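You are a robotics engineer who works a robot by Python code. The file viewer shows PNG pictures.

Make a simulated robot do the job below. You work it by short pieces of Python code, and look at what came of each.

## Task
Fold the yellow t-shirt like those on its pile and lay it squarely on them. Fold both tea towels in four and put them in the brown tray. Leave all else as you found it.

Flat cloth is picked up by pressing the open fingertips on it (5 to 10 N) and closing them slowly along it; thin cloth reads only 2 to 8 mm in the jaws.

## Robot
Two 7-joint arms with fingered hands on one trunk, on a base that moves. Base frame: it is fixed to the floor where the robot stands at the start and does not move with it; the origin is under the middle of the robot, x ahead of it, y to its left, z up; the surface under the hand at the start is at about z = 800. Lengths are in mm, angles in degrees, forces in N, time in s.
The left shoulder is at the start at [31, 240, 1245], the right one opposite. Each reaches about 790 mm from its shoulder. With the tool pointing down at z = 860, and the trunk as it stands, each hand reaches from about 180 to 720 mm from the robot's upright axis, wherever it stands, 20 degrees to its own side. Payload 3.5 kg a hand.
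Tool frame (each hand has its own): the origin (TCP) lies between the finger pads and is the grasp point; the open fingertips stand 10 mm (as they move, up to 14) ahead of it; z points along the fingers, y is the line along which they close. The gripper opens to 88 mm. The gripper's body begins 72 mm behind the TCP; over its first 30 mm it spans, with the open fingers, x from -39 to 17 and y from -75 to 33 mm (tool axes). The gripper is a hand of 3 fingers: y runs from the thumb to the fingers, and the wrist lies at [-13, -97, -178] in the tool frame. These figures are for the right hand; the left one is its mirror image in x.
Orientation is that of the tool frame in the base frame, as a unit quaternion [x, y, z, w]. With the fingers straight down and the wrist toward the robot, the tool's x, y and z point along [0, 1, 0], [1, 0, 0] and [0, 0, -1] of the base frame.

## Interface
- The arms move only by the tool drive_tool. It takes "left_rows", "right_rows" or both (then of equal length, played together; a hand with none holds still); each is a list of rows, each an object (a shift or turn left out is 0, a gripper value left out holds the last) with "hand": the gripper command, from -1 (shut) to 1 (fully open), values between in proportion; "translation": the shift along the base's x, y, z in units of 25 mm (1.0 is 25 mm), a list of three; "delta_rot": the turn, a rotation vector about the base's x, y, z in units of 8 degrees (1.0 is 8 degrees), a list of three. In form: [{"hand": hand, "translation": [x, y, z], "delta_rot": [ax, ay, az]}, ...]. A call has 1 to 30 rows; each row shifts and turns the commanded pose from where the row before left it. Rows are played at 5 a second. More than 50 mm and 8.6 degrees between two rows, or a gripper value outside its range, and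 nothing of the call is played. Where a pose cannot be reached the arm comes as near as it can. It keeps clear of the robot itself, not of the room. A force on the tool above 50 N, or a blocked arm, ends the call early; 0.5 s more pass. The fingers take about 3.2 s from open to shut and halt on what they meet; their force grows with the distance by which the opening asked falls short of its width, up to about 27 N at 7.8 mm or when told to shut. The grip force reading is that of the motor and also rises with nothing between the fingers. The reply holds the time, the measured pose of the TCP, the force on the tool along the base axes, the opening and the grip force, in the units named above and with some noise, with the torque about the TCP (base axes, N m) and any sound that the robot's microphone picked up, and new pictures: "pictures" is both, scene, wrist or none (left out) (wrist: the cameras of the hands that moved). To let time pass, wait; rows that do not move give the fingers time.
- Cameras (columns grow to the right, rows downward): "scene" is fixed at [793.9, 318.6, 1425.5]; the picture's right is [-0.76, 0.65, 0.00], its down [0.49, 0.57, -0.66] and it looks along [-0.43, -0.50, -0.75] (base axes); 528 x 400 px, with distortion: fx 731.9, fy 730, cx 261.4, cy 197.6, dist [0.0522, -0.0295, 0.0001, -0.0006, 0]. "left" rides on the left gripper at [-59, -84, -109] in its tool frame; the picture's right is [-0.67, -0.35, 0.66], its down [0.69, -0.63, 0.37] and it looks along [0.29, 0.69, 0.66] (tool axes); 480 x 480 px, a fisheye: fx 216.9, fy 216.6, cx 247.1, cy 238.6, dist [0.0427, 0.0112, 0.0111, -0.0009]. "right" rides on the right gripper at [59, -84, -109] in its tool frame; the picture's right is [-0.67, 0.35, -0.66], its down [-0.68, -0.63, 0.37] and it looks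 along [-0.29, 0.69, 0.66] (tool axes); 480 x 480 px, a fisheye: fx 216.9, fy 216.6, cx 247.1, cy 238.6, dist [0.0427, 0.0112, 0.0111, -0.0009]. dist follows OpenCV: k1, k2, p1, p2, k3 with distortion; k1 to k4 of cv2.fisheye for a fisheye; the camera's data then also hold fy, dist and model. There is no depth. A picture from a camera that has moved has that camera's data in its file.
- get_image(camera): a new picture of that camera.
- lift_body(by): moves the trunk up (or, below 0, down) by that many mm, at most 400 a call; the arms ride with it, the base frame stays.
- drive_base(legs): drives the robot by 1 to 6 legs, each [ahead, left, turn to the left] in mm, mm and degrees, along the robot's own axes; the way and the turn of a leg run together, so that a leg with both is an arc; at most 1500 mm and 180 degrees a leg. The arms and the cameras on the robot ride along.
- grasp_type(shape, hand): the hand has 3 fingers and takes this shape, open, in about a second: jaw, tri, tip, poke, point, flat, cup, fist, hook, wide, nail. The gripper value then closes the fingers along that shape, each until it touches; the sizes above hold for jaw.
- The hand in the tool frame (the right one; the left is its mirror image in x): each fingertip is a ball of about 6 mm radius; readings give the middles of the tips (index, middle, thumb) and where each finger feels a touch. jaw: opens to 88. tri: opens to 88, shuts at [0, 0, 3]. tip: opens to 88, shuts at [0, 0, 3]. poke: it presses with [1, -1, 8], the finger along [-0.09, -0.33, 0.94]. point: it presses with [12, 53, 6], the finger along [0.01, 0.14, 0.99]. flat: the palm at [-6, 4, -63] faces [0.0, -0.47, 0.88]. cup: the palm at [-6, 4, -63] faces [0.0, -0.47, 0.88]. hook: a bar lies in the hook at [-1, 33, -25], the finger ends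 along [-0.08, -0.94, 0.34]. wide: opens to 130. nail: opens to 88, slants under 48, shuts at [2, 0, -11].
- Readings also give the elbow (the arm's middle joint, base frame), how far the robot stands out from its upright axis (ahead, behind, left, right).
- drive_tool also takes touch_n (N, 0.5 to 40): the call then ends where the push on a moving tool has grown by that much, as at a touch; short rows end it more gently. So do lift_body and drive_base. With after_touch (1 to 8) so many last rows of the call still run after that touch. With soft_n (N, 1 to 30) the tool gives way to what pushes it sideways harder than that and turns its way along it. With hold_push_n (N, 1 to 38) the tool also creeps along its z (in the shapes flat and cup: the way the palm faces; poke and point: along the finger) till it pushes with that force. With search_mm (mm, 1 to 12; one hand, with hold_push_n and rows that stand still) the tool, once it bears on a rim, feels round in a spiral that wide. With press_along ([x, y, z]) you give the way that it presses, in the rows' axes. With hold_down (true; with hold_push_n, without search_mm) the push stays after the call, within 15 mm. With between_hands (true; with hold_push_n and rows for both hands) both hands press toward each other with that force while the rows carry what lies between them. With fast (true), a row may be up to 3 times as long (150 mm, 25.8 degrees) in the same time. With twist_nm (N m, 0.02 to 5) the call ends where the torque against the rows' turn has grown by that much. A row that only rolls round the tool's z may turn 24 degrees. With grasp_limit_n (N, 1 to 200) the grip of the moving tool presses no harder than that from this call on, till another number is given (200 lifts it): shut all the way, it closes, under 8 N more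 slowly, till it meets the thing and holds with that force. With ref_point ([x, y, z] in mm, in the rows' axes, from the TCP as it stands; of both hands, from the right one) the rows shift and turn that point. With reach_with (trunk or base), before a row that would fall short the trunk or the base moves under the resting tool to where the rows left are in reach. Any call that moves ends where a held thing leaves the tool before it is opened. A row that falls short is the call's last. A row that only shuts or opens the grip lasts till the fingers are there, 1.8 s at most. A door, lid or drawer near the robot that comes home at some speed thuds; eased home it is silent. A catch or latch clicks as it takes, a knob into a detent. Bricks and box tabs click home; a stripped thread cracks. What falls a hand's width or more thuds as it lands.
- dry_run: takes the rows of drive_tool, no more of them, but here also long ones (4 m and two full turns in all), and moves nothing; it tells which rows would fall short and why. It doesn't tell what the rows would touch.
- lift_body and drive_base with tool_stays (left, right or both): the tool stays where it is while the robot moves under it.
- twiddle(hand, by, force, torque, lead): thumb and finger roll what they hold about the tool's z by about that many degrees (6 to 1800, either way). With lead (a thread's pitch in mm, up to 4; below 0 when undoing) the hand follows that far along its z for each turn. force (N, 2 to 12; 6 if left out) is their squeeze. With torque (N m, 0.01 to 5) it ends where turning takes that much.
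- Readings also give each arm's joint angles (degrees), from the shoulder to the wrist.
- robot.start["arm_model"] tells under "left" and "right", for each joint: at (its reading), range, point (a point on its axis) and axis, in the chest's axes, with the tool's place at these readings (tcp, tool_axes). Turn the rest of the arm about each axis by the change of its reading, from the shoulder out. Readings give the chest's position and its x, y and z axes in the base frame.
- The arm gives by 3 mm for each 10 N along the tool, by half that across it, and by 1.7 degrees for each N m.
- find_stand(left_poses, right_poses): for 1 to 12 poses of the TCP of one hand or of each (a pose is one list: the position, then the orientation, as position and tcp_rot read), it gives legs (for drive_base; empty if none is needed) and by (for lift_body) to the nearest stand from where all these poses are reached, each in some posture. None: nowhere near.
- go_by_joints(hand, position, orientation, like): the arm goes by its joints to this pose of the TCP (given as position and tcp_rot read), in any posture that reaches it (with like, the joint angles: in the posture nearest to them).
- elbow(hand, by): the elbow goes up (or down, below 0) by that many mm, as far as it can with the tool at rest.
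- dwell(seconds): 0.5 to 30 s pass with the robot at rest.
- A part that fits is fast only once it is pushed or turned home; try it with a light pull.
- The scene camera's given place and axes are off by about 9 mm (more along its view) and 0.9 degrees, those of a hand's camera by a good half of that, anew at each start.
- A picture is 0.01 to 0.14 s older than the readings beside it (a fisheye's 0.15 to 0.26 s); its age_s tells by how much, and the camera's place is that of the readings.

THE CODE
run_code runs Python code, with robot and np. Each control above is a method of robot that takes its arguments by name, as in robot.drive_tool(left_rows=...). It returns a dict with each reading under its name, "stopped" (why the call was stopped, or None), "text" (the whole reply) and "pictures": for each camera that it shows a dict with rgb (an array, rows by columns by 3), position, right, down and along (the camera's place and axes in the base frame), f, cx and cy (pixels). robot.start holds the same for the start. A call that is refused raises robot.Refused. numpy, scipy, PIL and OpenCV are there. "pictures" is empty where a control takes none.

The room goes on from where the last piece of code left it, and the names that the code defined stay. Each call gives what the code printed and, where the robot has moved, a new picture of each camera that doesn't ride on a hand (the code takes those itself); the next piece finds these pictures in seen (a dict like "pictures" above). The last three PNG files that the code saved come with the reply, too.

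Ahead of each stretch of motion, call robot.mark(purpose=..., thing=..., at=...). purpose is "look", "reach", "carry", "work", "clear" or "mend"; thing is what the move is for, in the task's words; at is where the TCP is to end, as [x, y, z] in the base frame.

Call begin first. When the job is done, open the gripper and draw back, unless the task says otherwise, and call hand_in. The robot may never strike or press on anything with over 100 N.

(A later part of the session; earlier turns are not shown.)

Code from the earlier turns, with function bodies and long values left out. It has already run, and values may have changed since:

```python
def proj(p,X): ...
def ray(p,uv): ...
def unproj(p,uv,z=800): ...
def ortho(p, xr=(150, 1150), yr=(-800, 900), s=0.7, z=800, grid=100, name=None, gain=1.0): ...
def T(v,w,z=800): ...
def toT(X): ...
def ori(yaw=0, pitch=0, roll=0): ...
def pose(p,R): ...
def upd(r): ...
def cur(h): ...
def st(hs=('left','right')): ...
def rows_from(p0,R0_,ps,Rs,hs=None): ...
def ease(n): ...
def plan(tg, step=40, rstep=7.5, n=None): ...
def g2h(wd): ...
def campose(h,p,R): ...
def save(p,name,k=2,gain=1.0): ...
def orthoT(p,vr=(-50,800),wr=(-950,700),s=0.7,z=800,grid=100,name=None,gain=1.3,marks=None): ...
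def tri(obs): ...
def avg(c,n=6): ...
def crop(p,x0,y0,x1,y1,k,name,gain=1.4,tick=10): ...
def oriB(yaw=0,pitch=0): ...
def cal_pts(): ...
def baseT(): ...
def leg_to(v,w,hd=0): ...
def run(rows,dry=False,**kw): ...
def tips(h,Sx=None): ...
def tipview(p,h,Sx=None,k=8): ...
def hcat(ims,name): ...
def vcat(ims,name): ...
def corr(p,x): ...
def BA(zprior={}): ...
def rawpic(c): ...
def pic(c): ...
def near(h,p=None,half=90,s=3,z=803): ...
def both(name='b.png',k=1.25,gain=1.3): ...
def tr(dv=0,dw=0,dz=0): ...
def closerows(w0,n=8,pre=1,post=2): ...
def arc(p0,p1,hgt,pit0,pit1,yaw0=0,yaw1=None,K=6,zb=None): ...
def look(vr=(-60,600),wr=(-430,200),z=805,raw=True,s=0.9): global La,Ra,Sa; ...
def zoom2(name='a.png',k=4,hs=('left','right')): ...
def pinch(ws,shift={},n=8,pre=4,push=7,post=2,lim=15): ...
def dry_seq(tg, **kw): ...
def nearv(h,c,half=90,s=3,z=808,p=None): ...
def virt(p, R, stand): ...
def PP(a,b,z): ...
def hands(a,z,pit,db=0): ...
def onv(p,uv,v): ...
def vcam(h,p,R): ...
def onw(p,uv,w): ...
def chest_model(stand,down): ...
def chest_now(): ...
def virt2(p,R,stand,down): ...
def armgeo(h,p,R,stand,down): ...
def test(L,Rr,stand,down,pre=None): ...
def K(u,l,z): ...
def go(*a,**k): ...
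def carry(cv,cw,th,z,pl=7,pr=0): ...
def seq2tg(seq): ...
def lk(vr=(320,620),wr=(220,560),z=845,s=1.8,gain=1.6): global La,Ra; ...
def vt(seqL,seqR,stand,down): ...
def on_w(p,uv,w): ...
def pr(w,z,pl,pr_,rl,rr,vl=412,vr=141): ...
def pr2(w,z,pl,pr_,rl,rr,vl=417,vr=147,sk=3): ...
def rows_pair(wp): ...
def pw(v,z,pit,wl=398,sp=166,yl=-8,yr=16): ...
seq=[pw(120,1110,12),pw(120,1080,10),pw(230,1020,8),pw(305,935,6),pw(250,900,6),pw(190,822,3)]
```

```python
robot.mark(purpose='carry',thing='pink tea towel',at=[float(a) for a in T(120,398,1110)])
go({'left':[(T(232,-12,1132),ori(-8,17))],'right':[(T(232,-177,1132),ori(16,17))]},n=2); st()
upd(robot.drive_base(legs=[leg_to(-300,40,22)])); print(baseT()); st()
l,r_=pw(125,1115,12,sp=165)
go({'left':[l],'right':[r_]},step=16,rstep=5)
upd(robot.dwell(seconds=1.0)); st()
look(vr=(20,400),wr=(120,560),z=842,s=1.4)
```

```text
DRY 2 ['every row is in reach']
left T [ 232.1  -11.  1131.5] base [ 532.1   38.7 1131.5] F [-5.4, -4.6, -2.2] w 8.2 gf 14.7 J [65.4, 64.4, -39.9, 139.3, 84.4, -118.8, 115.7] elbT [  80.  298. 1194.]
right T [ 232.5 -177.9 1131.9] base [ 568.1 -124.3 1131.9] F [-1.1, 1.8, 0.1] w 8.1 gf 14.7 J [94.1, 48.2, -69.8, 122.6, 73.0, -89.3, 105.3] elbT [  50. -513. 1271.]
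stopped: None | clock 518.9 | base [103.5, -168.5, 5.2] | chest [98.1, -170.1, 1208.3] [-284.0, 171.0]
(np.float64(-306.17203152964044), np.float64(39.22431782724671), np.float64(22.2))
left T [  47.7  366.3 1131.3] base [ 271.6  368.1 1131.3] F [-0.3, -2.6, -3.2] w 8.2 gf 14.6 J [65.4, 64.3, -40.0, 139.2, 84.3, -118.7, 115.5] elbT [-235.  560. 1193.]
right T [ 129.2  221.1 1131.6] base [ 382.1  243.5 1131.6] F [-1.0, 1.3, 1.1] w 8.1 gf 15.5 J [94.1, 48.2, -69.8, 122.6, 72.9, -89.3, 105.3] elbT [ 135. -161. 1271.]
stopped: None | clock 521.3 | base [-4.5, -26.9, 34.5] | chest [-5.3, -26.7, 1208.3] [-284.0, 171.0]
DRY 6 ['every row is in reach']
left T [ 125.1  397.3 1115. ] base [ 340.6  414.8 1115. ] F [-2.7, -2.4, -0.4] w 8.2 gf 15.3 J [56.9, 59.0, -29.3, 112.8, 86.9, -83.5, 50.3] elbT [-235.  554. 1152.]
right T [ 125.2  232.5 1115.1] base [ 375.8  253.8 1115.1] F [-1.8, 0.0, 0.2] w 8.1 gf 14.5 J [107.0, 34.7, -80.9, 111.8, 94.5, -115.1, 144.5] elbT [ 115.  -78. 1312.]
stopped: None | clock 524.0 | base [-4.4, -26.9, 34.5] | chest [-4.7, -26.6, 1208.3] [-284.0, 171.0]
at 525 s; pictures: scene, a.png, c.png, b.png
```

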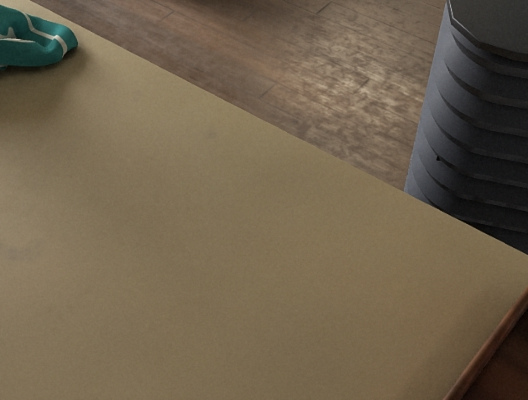

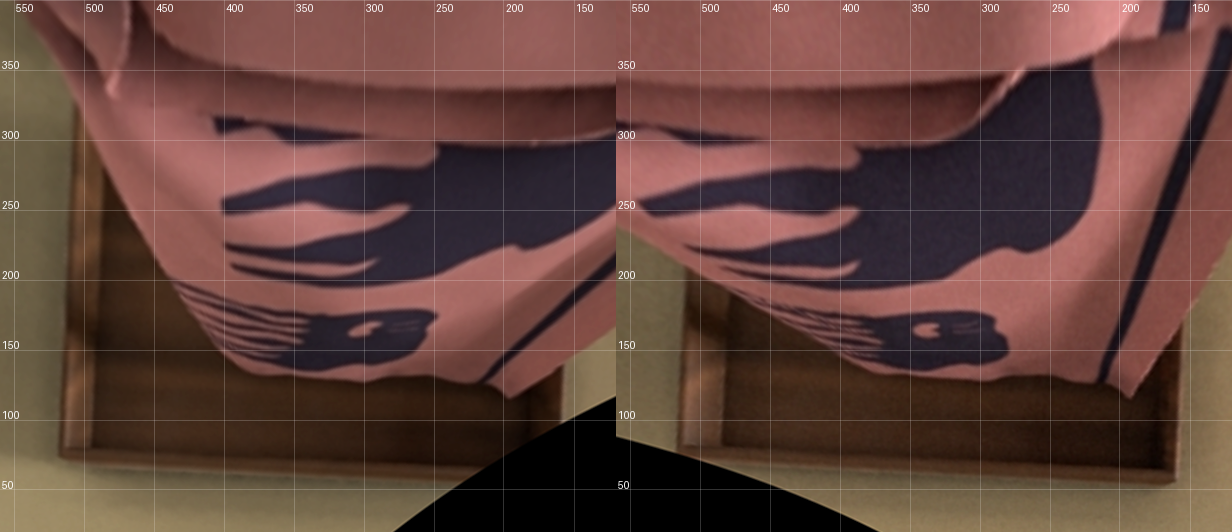

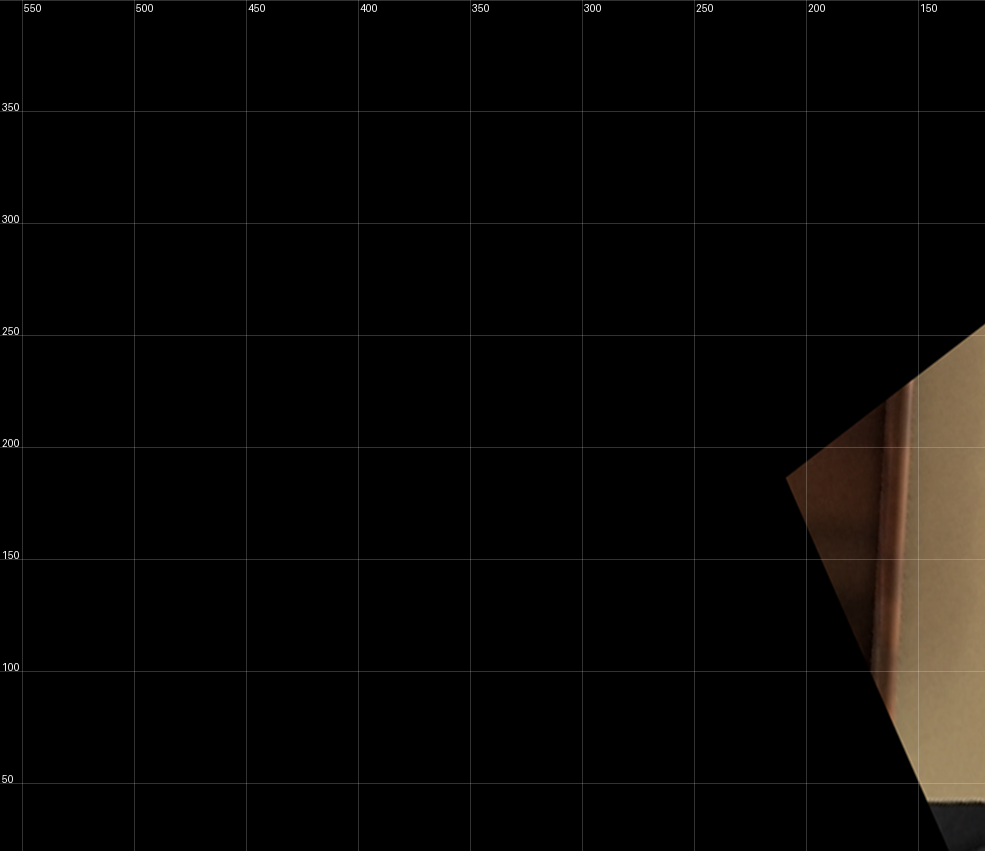

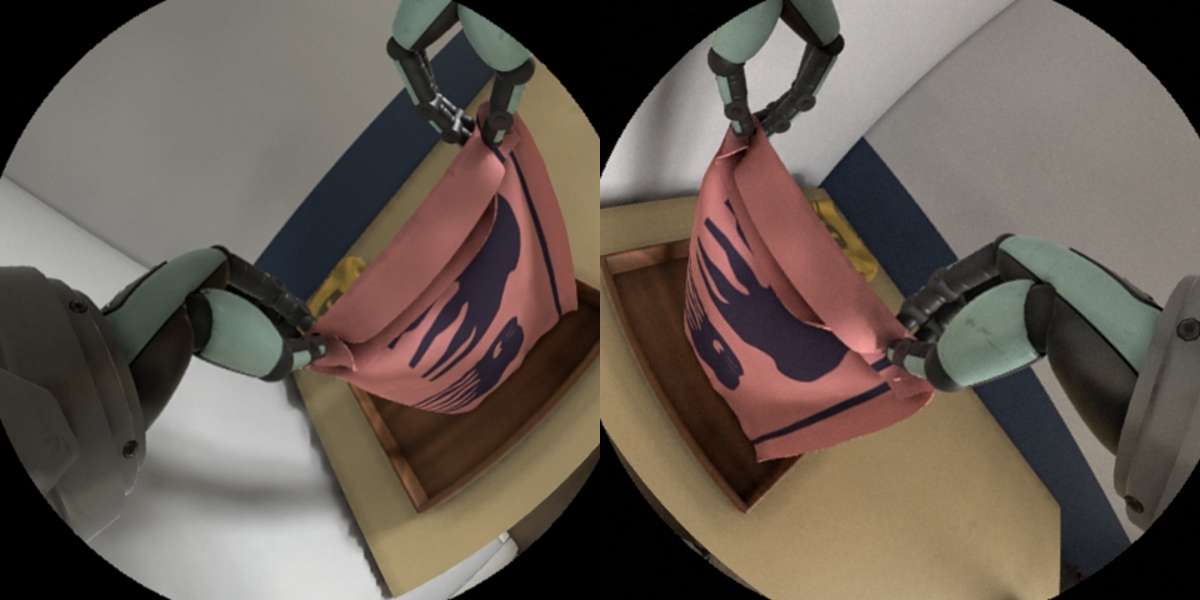

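```python
l,r_=pw(112,1088,11,wl=428,sp=165,yl=-28,yr=14)
go({'left':[l],'right':[r_]},n=7)
upd(robot.dwell(seconds=1.0)); st()
La=avg('left',3);Ra=avg('right',3)
hcat([orthoT(q,vr=(20,300),wr=(150,540),s=1.6,z=815,grid=50,gain=1.6) for q in (La,Ra)],'a.png'); both()
```

```text
DRY 7 ['every row is in reach']
left T [ 111.7  428.4 1088.6] base [ 320.9  442.4 1088.6] F [-1.0, -3.9, 0.9] w 8.2 gf 14.9 J [50.8, 59.8, -23.9, 102.6, 106.1, -79.5, 14.2] elbT [-256.  557. 1136.]
right T [ 111.8  263.4 1087.4] base [ 356.1  281.2 1087.4] F [-1.3, -0.7, 0.5] w 7.9 gf 14.9 J [106.9, 26.7, -83.4, 104.9, 94.5, -115.1, 148.2] elbT [ 105.  -39. 1300.]
stopped: None | clock 527.3 | base [-4.4, -26.9, 34.5] | chest [-4.9, -26.2, 1208.3] [-284.0, 171.0]
at 527 s; pictures: scene, a.png, b.png
```

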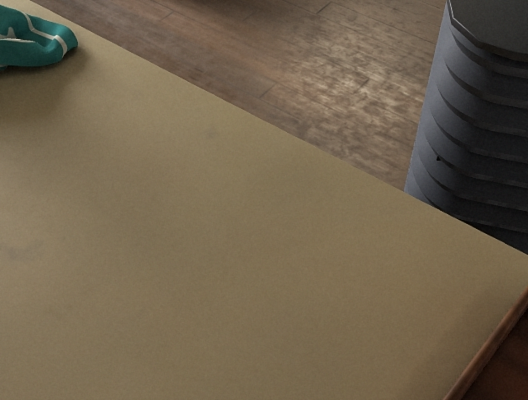

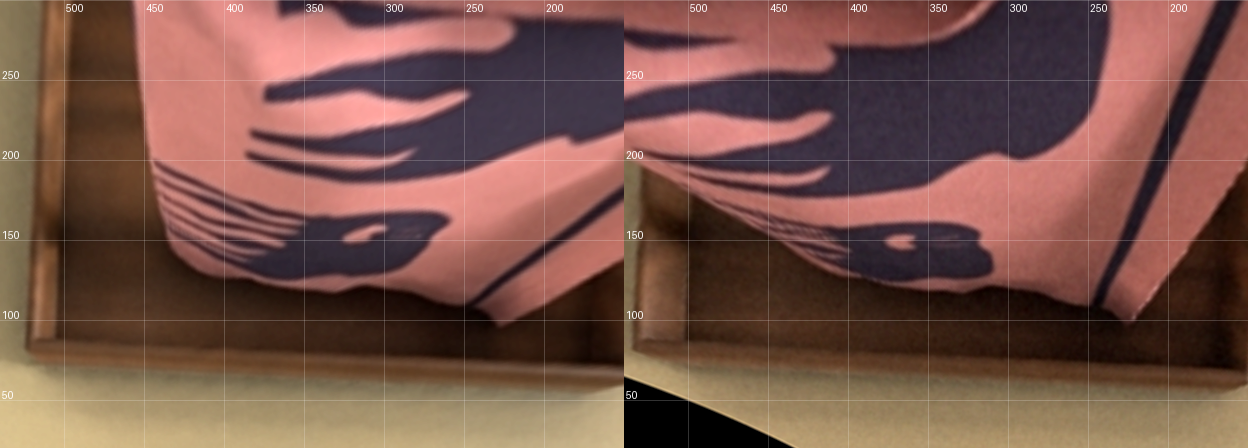

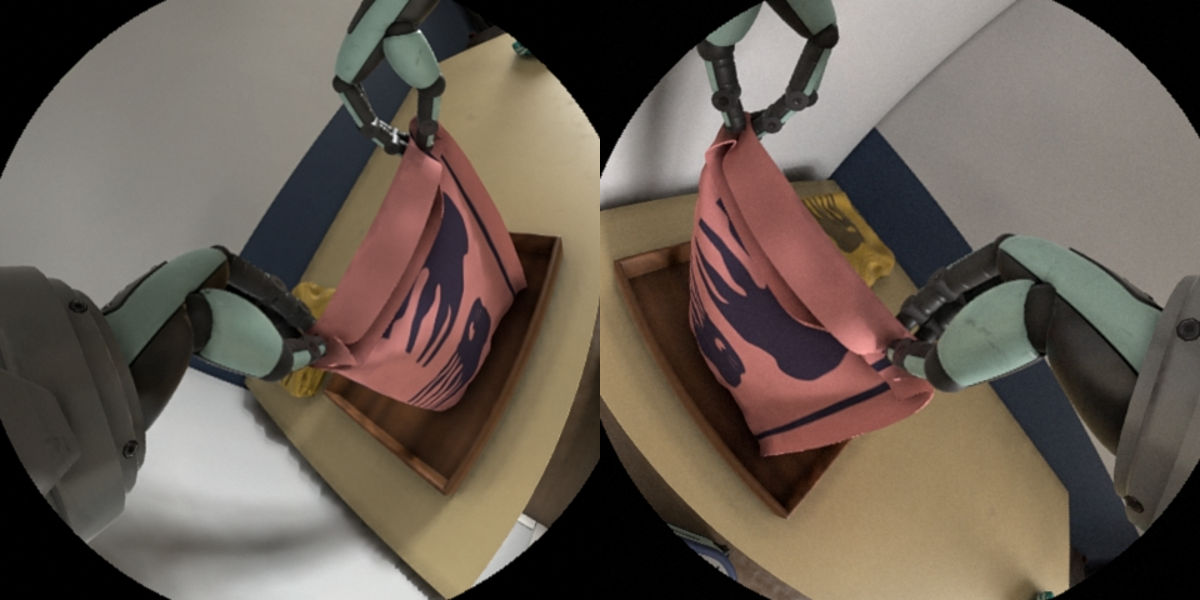

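```python
vs=[140,178,214,245,270,288,299,304]; zs=[1082,1070,1052,1028,1000,972,947,933]; wl=[422,415,410,408,408,408,408,408]
wp=[pw(v_,z_,11-4*i/7,wl=w_,sp=165,yl=-28+14*i/7,yr=14) for i,(v_,z_,w_) in enumerate(zip(vs,zs,wl))]
rows=rows_pair(wp); r=run(rows,dry=True)
assert 'every row is in reach' in r['text']
robot.mark(purpose='work',thing='pink tea towel',at=[float(a) for a in T(304,408,933)])
run(rows); st()
La=avg('left',3);Ra=avg('right',3)
hcat([orthoT(q,vr=(40,360),wr=(140,540),s=1.6,z=812,grid=50,gain=1.6) for q in (La,Ra)],'a.png'); both()
```

```text
DRY 8 ['every row is in reach']
left T [305.  407.2 932.2] base [514.3 462.8 932.2] F [0.2, -2.6, 1.1] w 8.2 gf 14.4 J [68.4, 22.0, -35.1, 40.4, 79.1, -57.8, -5.0] elbT [ -95.  417. 1111.]
right T [304.  242.  933.1] base [548.5 301.2 933.1] F [-1.0, -0.8, 1.3] w 7.9 gf 15.4 J [83.0, 26.2, -82.6, 69.3, 61.9, -76.2, 105.5] elbT [ 122.  -72. 1171.]
stopped: None | clock 529.5 | base [-4.4, -27.0, 34.5] | chest [-3.1, -26.6, 1207.5] [-284.0, 171.0]
at 530 s; pictures: scene, a.png, b.png
```

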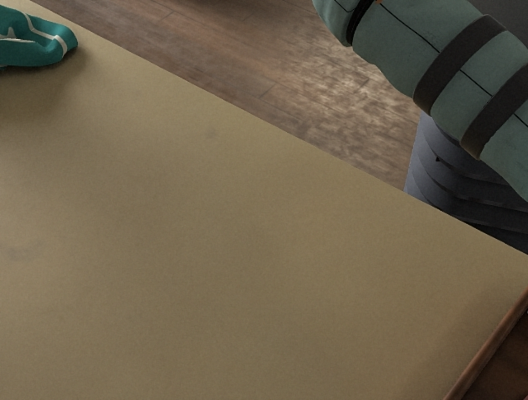

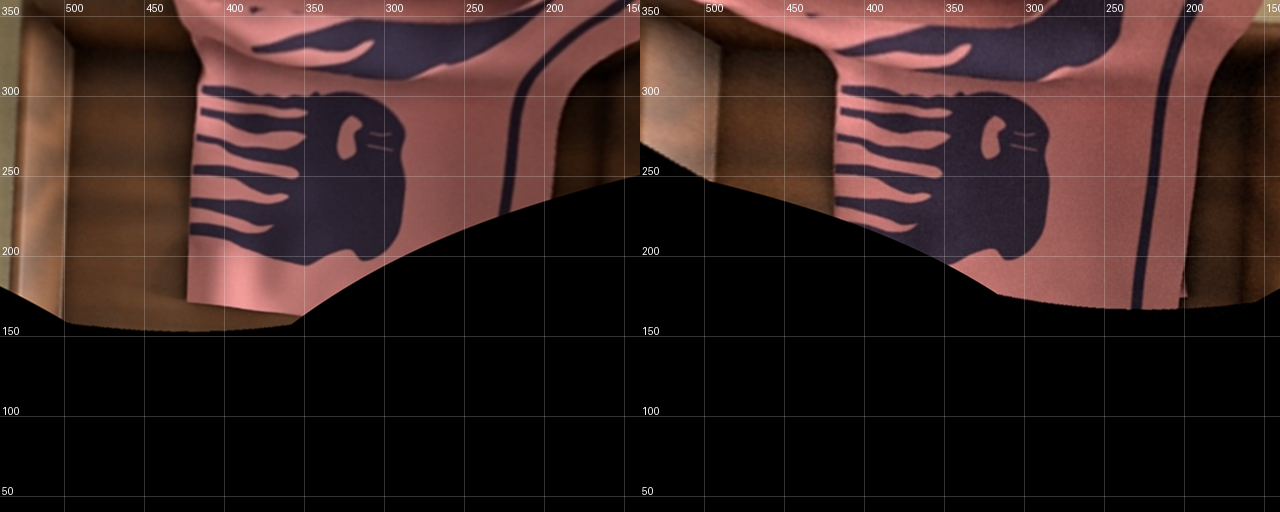

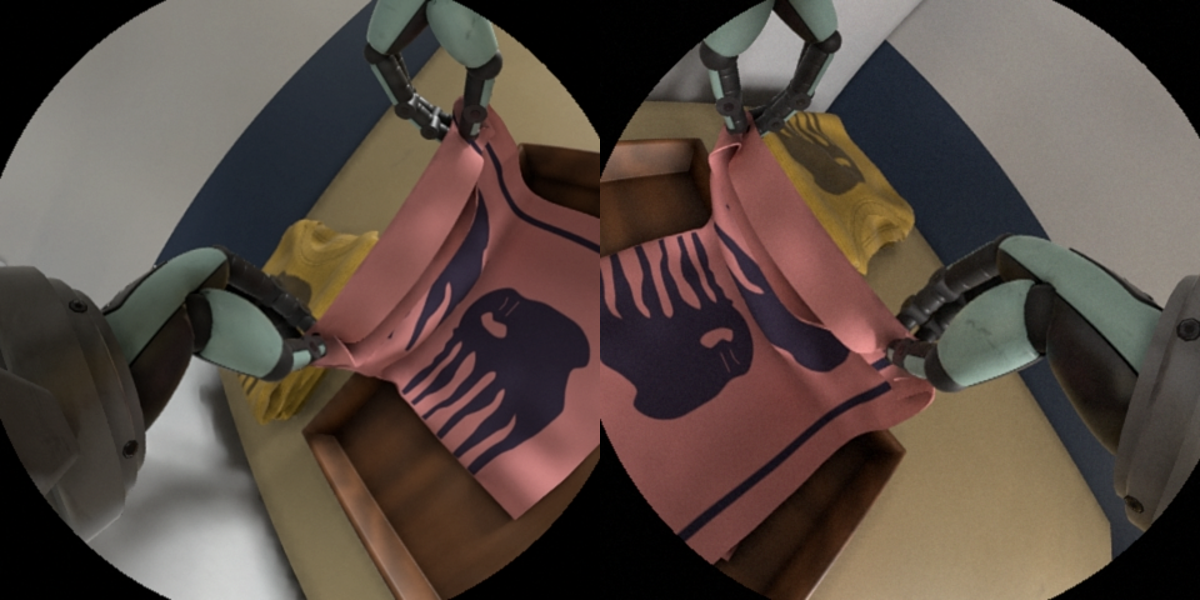

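```python
def pq(v,z,pit,dv,wl=406,sp=163,yl=-14,yr=12): return (T(v,wl,z),ori(yl,pit)),(T(v-dv,wl-sp,z),ori(yr,pit))
wp=[pq(285,930,7,5),pq(250,905,7,11),pq(220,870,6,16),pq(204,840,5,18)]
robot.mark(purpose='work',thing='pink tea towel',at=[float(a) for a in T(200,406,822)])
go({'left':[a for a,b in wp],'right':[b for a,b in wp]},step=16)
st()
La=avg('left',3);Ra=avg('right',3)
mk=list(toT(tips('left')))+list(toT(tips('right')))
hcat([orthoT(q,vr=(60,360),wr=(150,510),s=1.8,z=814,grid=20,gain=1.6,marks=mk) for q in (La,Ra)],'a.png'); both()
```

```text
DRY 10 ['every row is in reach']
left T [203.1 406.1 840. ] base [414.9 440.  840. ] F [-0.5, -2.0, -0.4] w 8.2 gf 15.2 J [46.2, 32.3, -38.0, 70.6, 68.7, -55.2, 7.8] elbT [-192.  466. 1032.]
right T [185.9 242.9 840.3] base [432.9 276.9 840.3] F [0.0, -0.1, 2.0] w 6.1 gf 14.7 J [74.9, 19.8, -89.6, 81.2, 55.9, -89.6, 130.1] elbT [ 103.  -60. 1117.]
stopped: None | clock 532.3 | base [-4.4, -26.9, 34.5] | chest [-4.2, -26.8, 1208.6] [-284.0, 171.0]
at 532 s; pictures: scene, a.png, b.png
```

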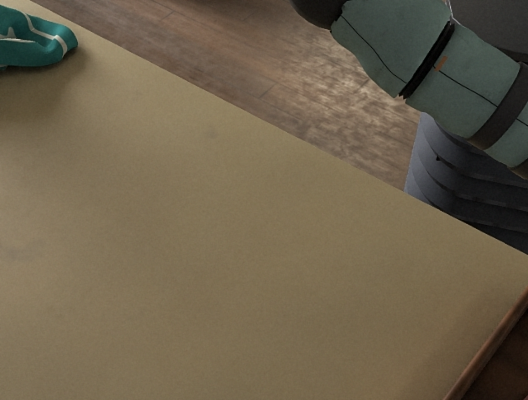

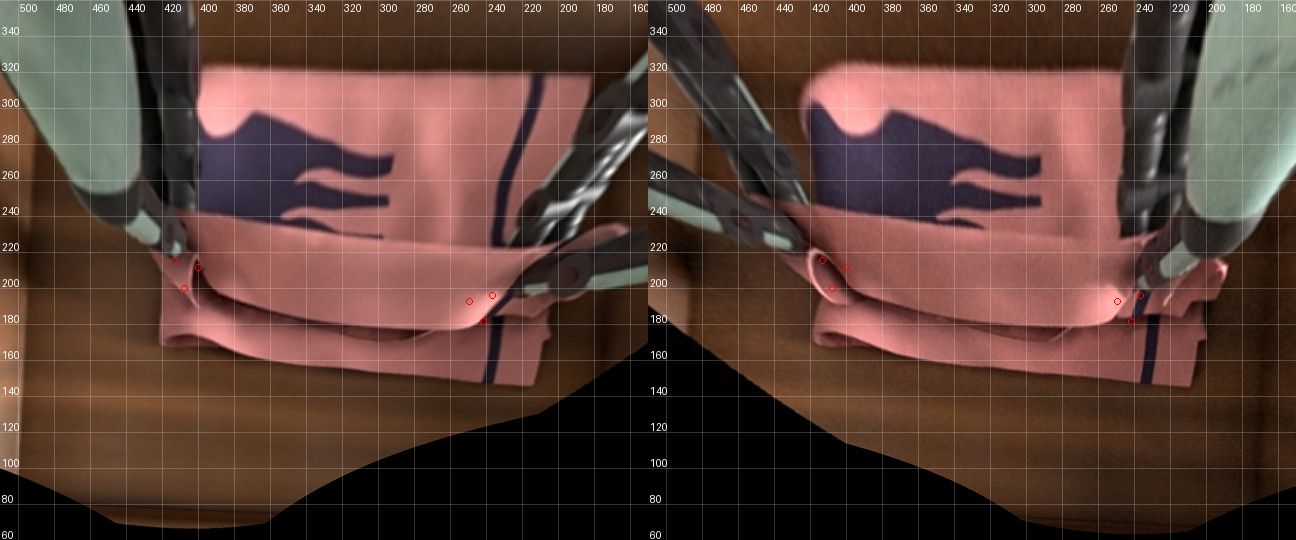

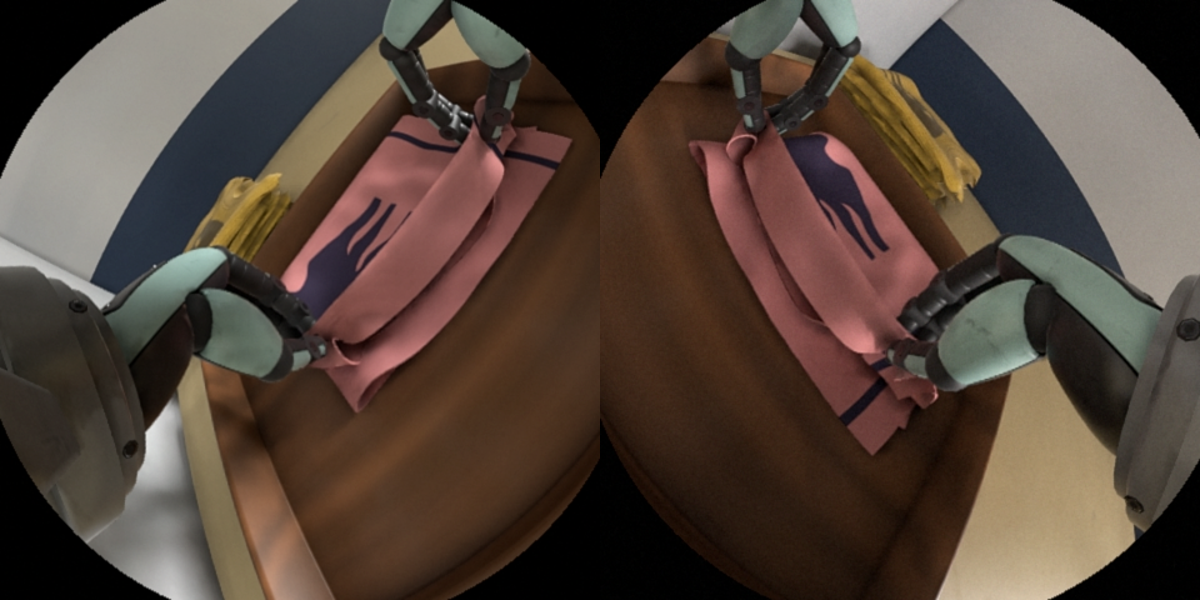

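```python
l,r_=pq(189,823,1,19)
go({'left':[l],'right':[r_]},n=3)
robot.mark(purpose='clear',thing='pink tea towel',at=[float(a) for a in T(170,406,930)])
rs=[{},{},{}]+[{'hand':g2h(8+36*(i+1)/9),'translation':tr(7/9,0,0)} for i in range(9)]+[{}]
run({'left':rs,'right':rs},hold_push_n=6); st()
pl,prr=toT(cur('left')[0]),toT(cur('right')[0])
go({'left':[(T(pl[0],pl[1],850),None),(T(170,400,925),ori(-8,4))],'right':[(T(prr[0],prr[1],850),None),(T(165,225,925),ori(18,4))]},step=24)
st()
La=avg('left',3);Ra=avg('right',3)
hcat([orthoT(q,vr=(60,360),wr=(150,510),s=1.8,z=816,grid=20,gain=1.6) for q in (La,Ra)],'a.png'); both()
```

```text
DRY 3 ['every row is in reach']
left T [196.5 406.6 817.3] base [408.4 439.1 817.3] F [-2.7, -0.6, 5.7] w 45.6 gf 0.1 J [46.9, 30.5, -39.4, 65.8, 69.8, -56.1, 6.2] elbT [-185.  458. 1031.]
right T [176.4 243.9 817.4] base [423.4 275.9 817.4] F [-3.2, -1.4, 5.1] w 46.0 gf 0.1 J [72.9, 17.8, -88.9, 76.7, 57.4, -85.8, 126.3] elbT [  95.  -56. 1105.]
stopped: None | clock 537.8 | base [-4.4, -26.9, 34.5] | chest [-6.2, -28.1, 1208.6] [-284.0, 171.0]
DRY 5 ['every row is in reach']
left T [169.8 400.  921.8] base [383.7 427.  921.8] F [-1.2, -2.6, -3.0] w 43.9 gf 0.1 J [46.5, 40.8, -36.4, 91.3, 68.7, -72.6, 33.0] elbT [-212.  500. 1056.]
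right T [166.3 224.4 923.1] base [417.7 254.7 923.1] F [-2.2, 0.6, 0.3] w 44.2 gf 0.1 J [80.4, 30.0, -84.3, 99.1, 66.0, -96.9, 128.0] elbT [ 126.  -95. 1164.]
stopped: None | clock 539.3 | base [-4.4, -27.0, 34.5] | chest [-4.5, -27.1, 1208.8] [-284.0, 171.0]
at 539 s; pictures: scene, a.png, b.png
```

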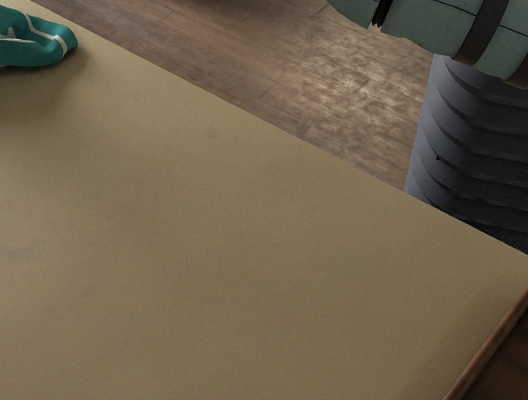

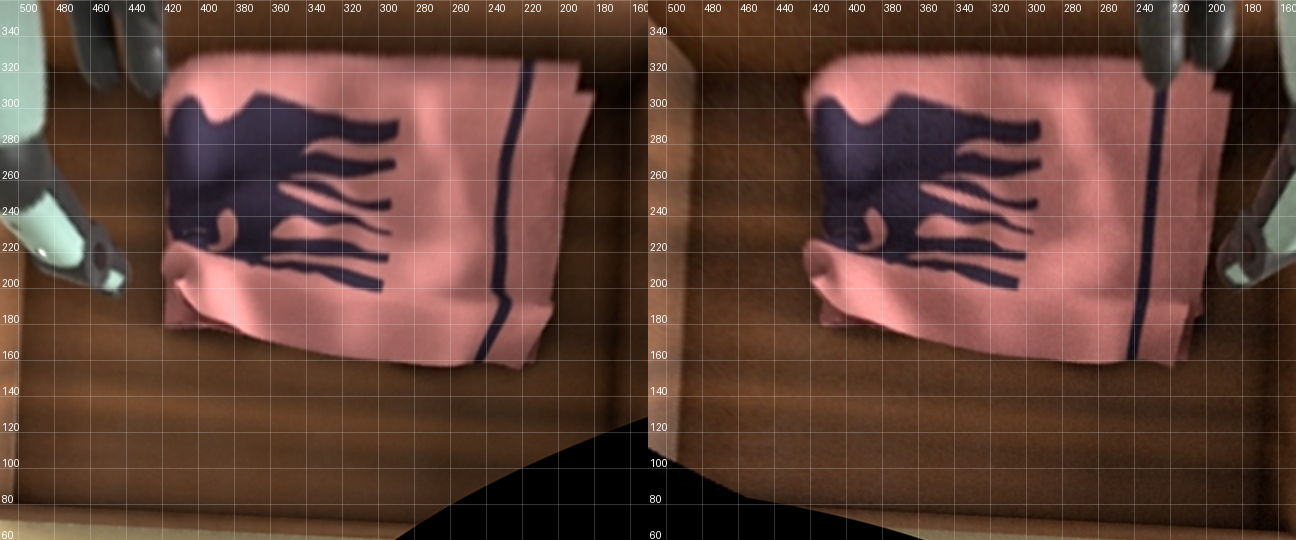

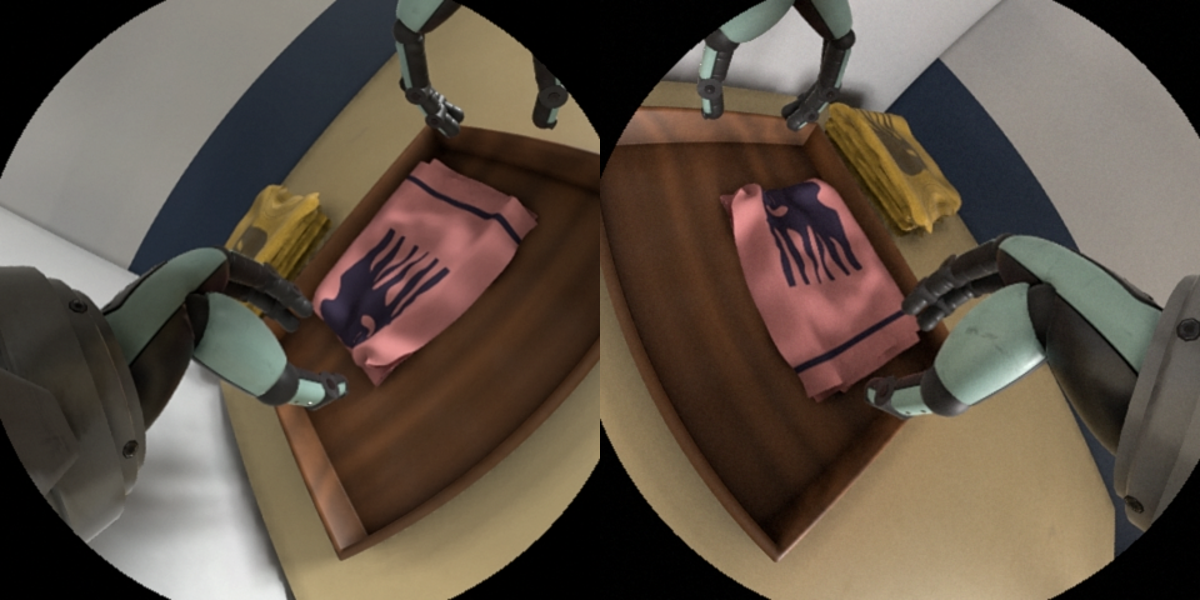

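```python
PK_done=(La,Ra)
robot.mark(purpose='reach',thing='teal tea towel',at=[float(a) for a in T(90,-530,980)])
upd(robot.drive_base(legs=[leg_to(-330,-590,0)])); print(baseT()); st()
go({'left':[(T(150,-470,975),ori(-15,2)),(T(85,-500,990),ori(-10,0))],'right':[(T(125,-690,975),ori(8,2)),(T(75,-745,990),ori(15,0))]},step=36)
st()
La=avg('left',8);Ra=avg('right',8)
print(toT(La['position']),toT(Ra['position']))
hcat([orthoT(q,vr=(-10,290),wr=(-790,-460),s=2.0,z=820,grid=50,gain=1.5) for q in (La,Ra)],'a.png'); both()
```

```text
(np.float64(-327.13133506891984), np.float64(-598.1410699960554), np.float64(-0.9000000000000004))
left T [ 248.3 -452.4  921. ] base [ 642.  -389.1  921. ] F [-0.5, -3.6, -1.7] w 43.9 gf 0.1 J [46.5, 40.8, -36.4, 91.2, 68.8, -72.5, 32.8] elbT [ -65. -213. 1056.]
right T [ 176.  -612.2  923.1] base [ 605.4 -560.6  923.1] F [-0.9, 0.6, 1.9] w 44.2 gf 0.0 J [80.4, 30.0, -84.3, 99.2, 66.2, -97.1, 128.1] elbT [  14. -893. 1165.]
stopped: None | clock 543.1 | base [110.8, -654.1, 11.4] | chest [107.1, -654.7, 1208.9] [-284.0, 170.0]
DRY 6 ['every row is in reach']
left T [  84.9 -501.6  990.9] base [ 492.8 -472.   990.9] F [0.5, -0.8, -4.0] w 43.9 gf 0.1 J [49.0, 43.1, -44.6, 132.7, 77.5, -124.6, 108.4] elbT [ -60. -208. 1068.]
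right T [  75.1 -748.   989.9] base [ 535.7 -714.8  989.9] F [-0.5, 0.6, -0.3] w 44.2 gf 0.1 J [76.7, 68.5, -78.6, 136.9, 68.0, -81.8, 103.6] elbT [  -75. -1060.  1227.]
stopped: None | clock 544.8 | base [110.8, -654.2, 11.4] | chest [106.6, -658.1, 1208.8] [-284.0, 170.0]
[ -12.95931274 -546.61859365 1102.73347326] [ -15.51895996 -714.66668845 1093.01506688]
at 545 s; pictures: scene, a.png, b.png
```

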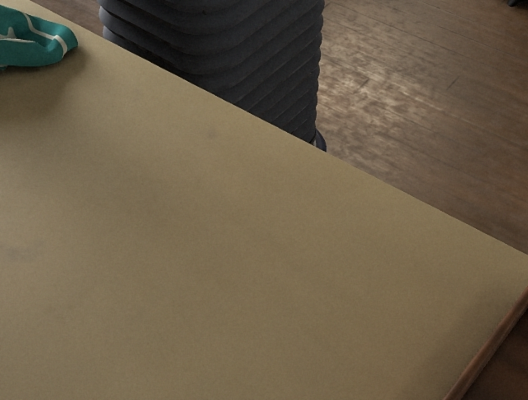

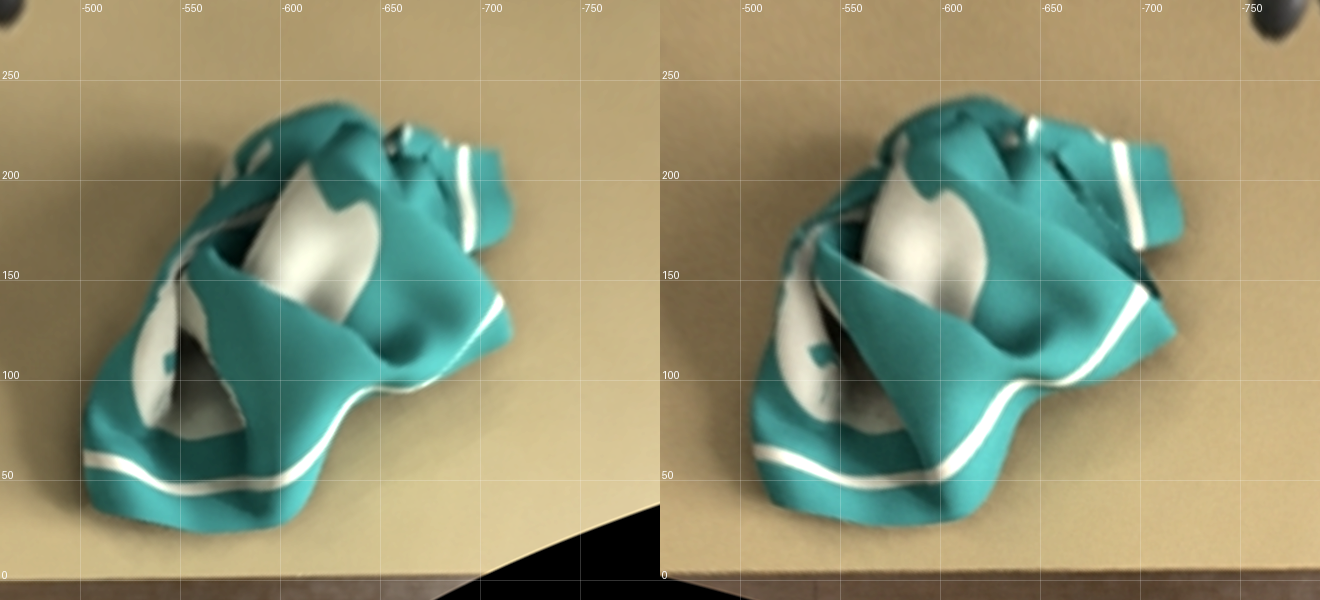

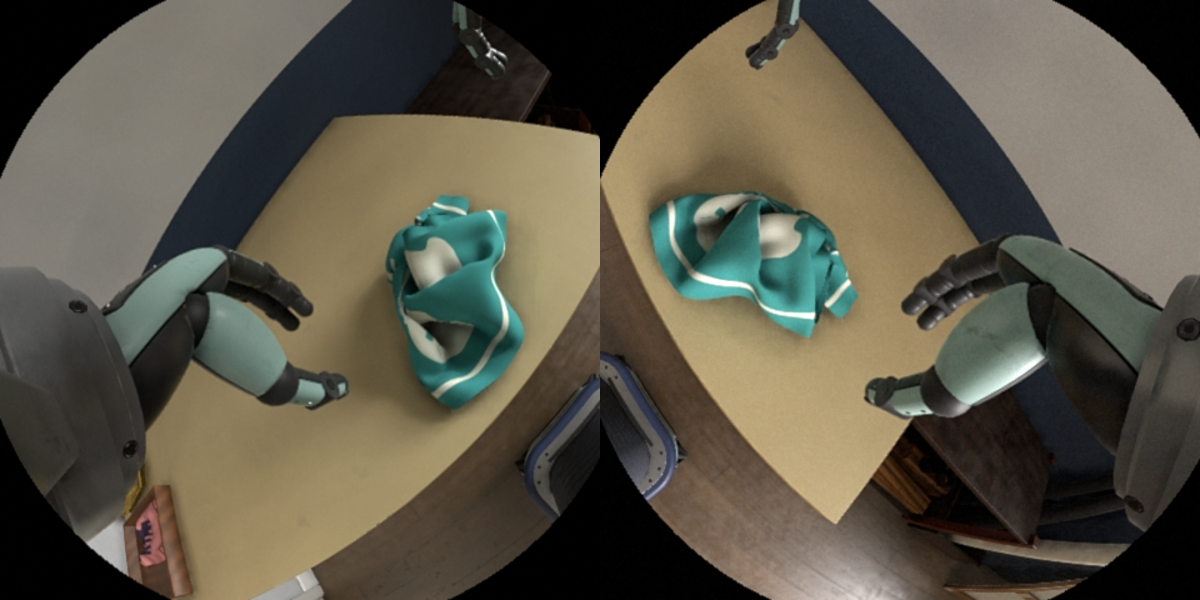

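```python
Sa=avg('scene',8)
crop(La,300,145,430,335,6,'a.png',gain=1.5,tick=10)
crop(Ra,30,140,215,280,6,'b.png',gain=1.5,tick=10)
crop(Sa,0,0,100,85,9,'c.png',gain=2.0,tick=10)
```

```text
at 545 s; pictures: a.png, b.png, c.png
```

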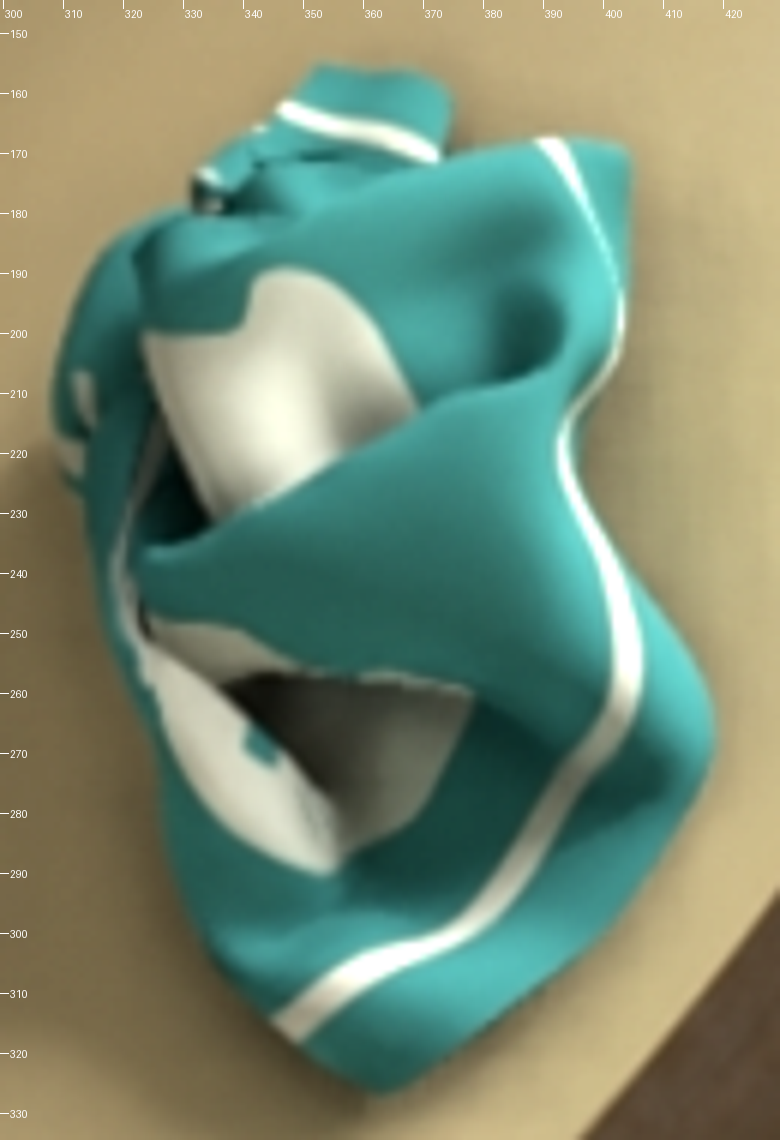

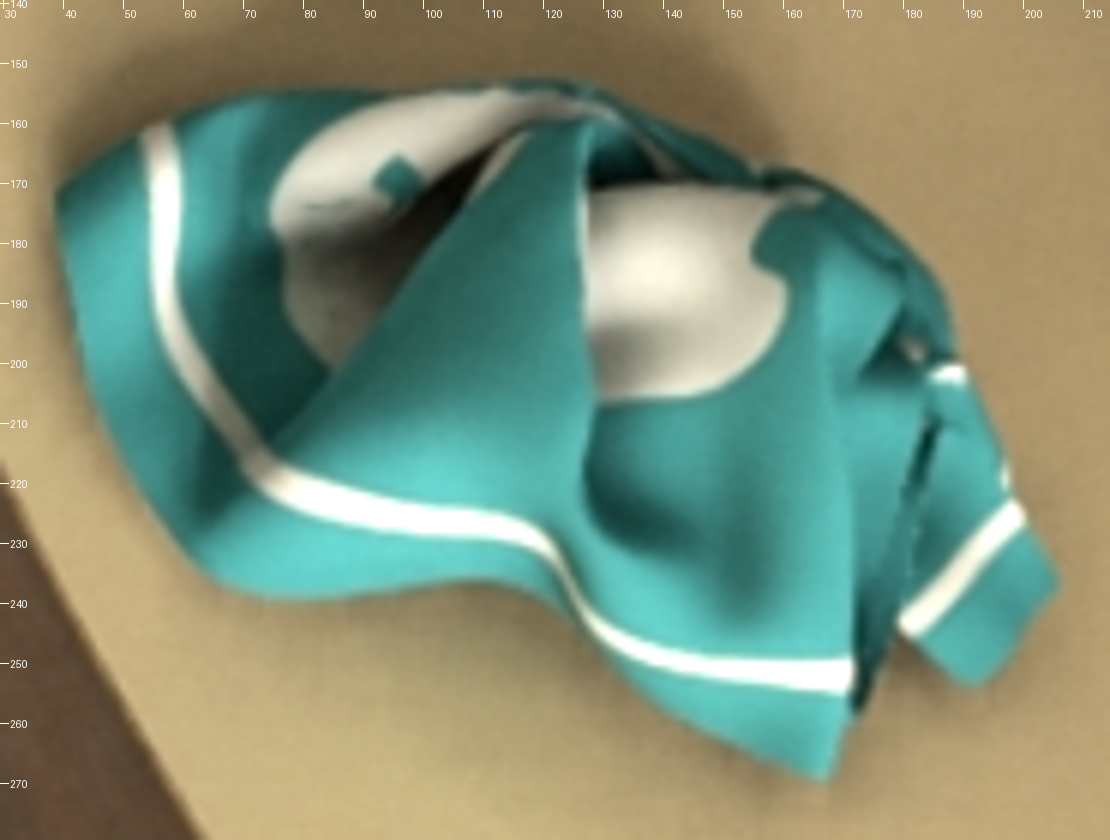

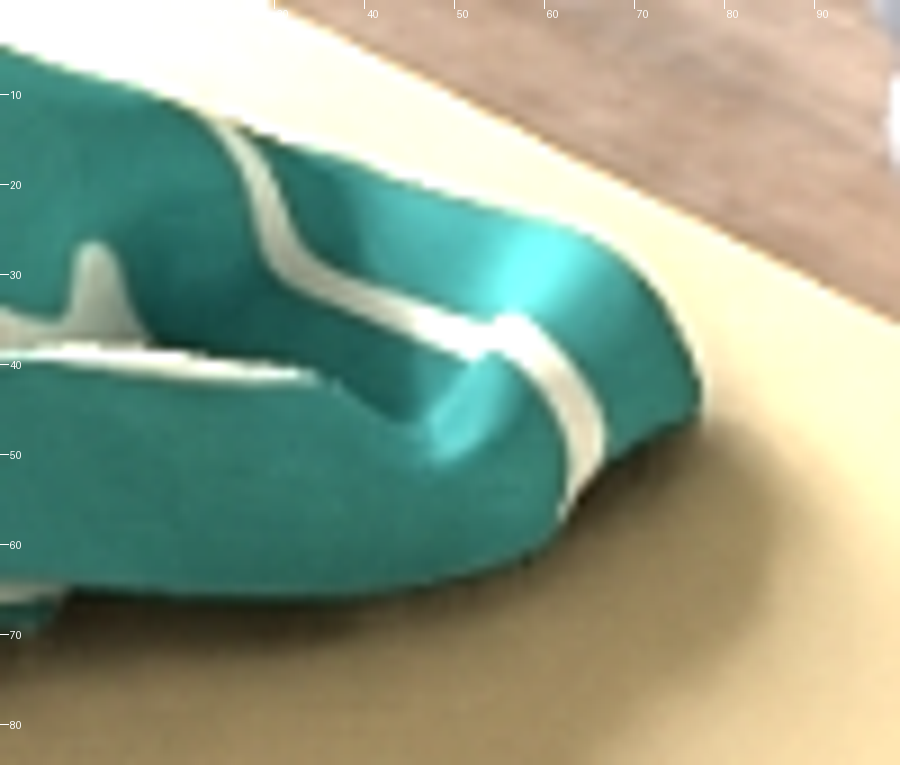

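```python
def epi(pa,ua,pb,poly):
    # best match of ua on a polyline in picture pb
    P=np.array(poly,float);best=None
    for i in range(len(P)-1):
        for t in np.linspace(0,1,15):
            ub=P[i]*(1-t)+P[i+1]*t; X,e=tri([(pa,ua),(pb,tuple(ub))])
            if 798<X[2]<890 and (best is None or e[0]<best[1]): best=(X,e[0],ub)
    return best
stR=[(55,161),(57,172),(57,190),(63,204),(73,218),(85,224),(105,226),(119,230),(126,241),(135,248),(150,251),(171,252)]
pts=[]
for a,b in [((347,316),(55,161)),((360,305),(57,171)),((378,298),(57,192)),((401,264),(76,220)),((394,218),(120,231)),((402,197),(133,247)),((391,168),(171,252))]:
    X,e=tri([(La,a),(Ra,b)]);pts.append(X);print(X.round(0),e)
print('len',np.sum(np.linalg.norm(np.diff(pts,axis=0),axis=1)))
for nm,a,b in [('R corner',(404,170),(167,269)),('L end',(364,327),(39,171)),('far corner',(353,155),(206,236)),('far stripe',(346,162),(199,224)),('far fold',(373,158),(192,254)),('edge mid',(419,266),(66,236)),('motif',(323,200),(165,173))]:
    X,e=tri([(La,a),(Ra,b)]);print(nm,X.round(0),e)
print(tri([(La,(347,316)),(Sa,(65,47))]), tri([(La,(364,327)),(Sa,(77,44))]))
```

```text
[  65. -501.  811.] [1.4, 1.4]
[  60. -524.  819.] [1.2, 1.2]
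[  51. -545.  803.] [1.3, 1.3]
[  54. -597.  810.] [2.0, 2.0]
[  95. -641.  822.] [2.0, 2.0]
[  96. -670.  830.] [0.1, 0.1]
[ 134. -702.  835.] [1.9, 1.9]
len 245.6755136188856
R corner [ 124. -718.  817.] [1.8, 1.8]
L end [  39. -506.  806.] [1.7, 1.7]
far corner [ 217. -711.  818.] [1.0, 1.0]
far stripe [ 213. -689.  827.] [0.3, 0.3]
far fold [ 182. -722.  810.] [1.5, 1.5]
edge mid [  34. -609.  805.] [1.6, 1.6]
motif [ 180. -604.  862.] [2.5, 2.5]
(array([  63.80380777, -501.71548513,  812.20835465]), [0.6, 0.6]) (array([  39.64731007, -505.91829824,  801.18286588]), [1.4, 1.4])
at 545 s; pictures: none, as the robot has not moved
```

```python
robot.mark(purpose='reach',thing='teal tea towel',at=[float(a) for a in T(120,-700,850)])
go({'left':[(T(62,-500,915),ori(-6,10)),(T(50,-495,862),ori(-5,18))],'right':[(T(90,-738,920),ori(28,14)),(T(105,-722,866),ori(36,24))]},step=32)
st()
La=avg('left',8);Ra=avg('right',8)
print(toT(La['position']),toT(Ra['position']))
both(k=1.4,gain=1.5)
crop(La,200,60,440,330,4,'a.png',gain=1.7,tick=10)
crop(Ra,60,130,340,380,4,'c.png',gain=1.7,tick=10)
```

```text
DRY 5 ['every row is in reach']
left T [  50.2 -494.7  861.5] base [ 457.4 -472.7  861.5] F [-0.7, -2.5, -1.8] w 43.9 gf 0.0 J [28.2, 43.8, -66.2, 131.0, 14.8, -99.1, 108.7] elbT [-152. -186.  999.]
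right T [ 105.3 -720.8  865.7] base [ 559.4 -681.8  865.7] F [0.3, 1.7, 1.4] w 44.4 gf 0.1 J [46.5, 61.2, -78.3, 119.7, -2.4, -40.1, 92.9] elbT [ -121. -1070.  1103.]
stopped: None | clock 547.3 | base [110.8, -654.2, 11.4] | chest [106.0, -657.8, 1208.7] [-284.0, 170.0]
[ -73.52779432 -543.50789446  941.90813609] [ -19.60635449 -742.67140318  928.07176445]
at 547 s; pictures: scene, b.png, a.png, c.png
```

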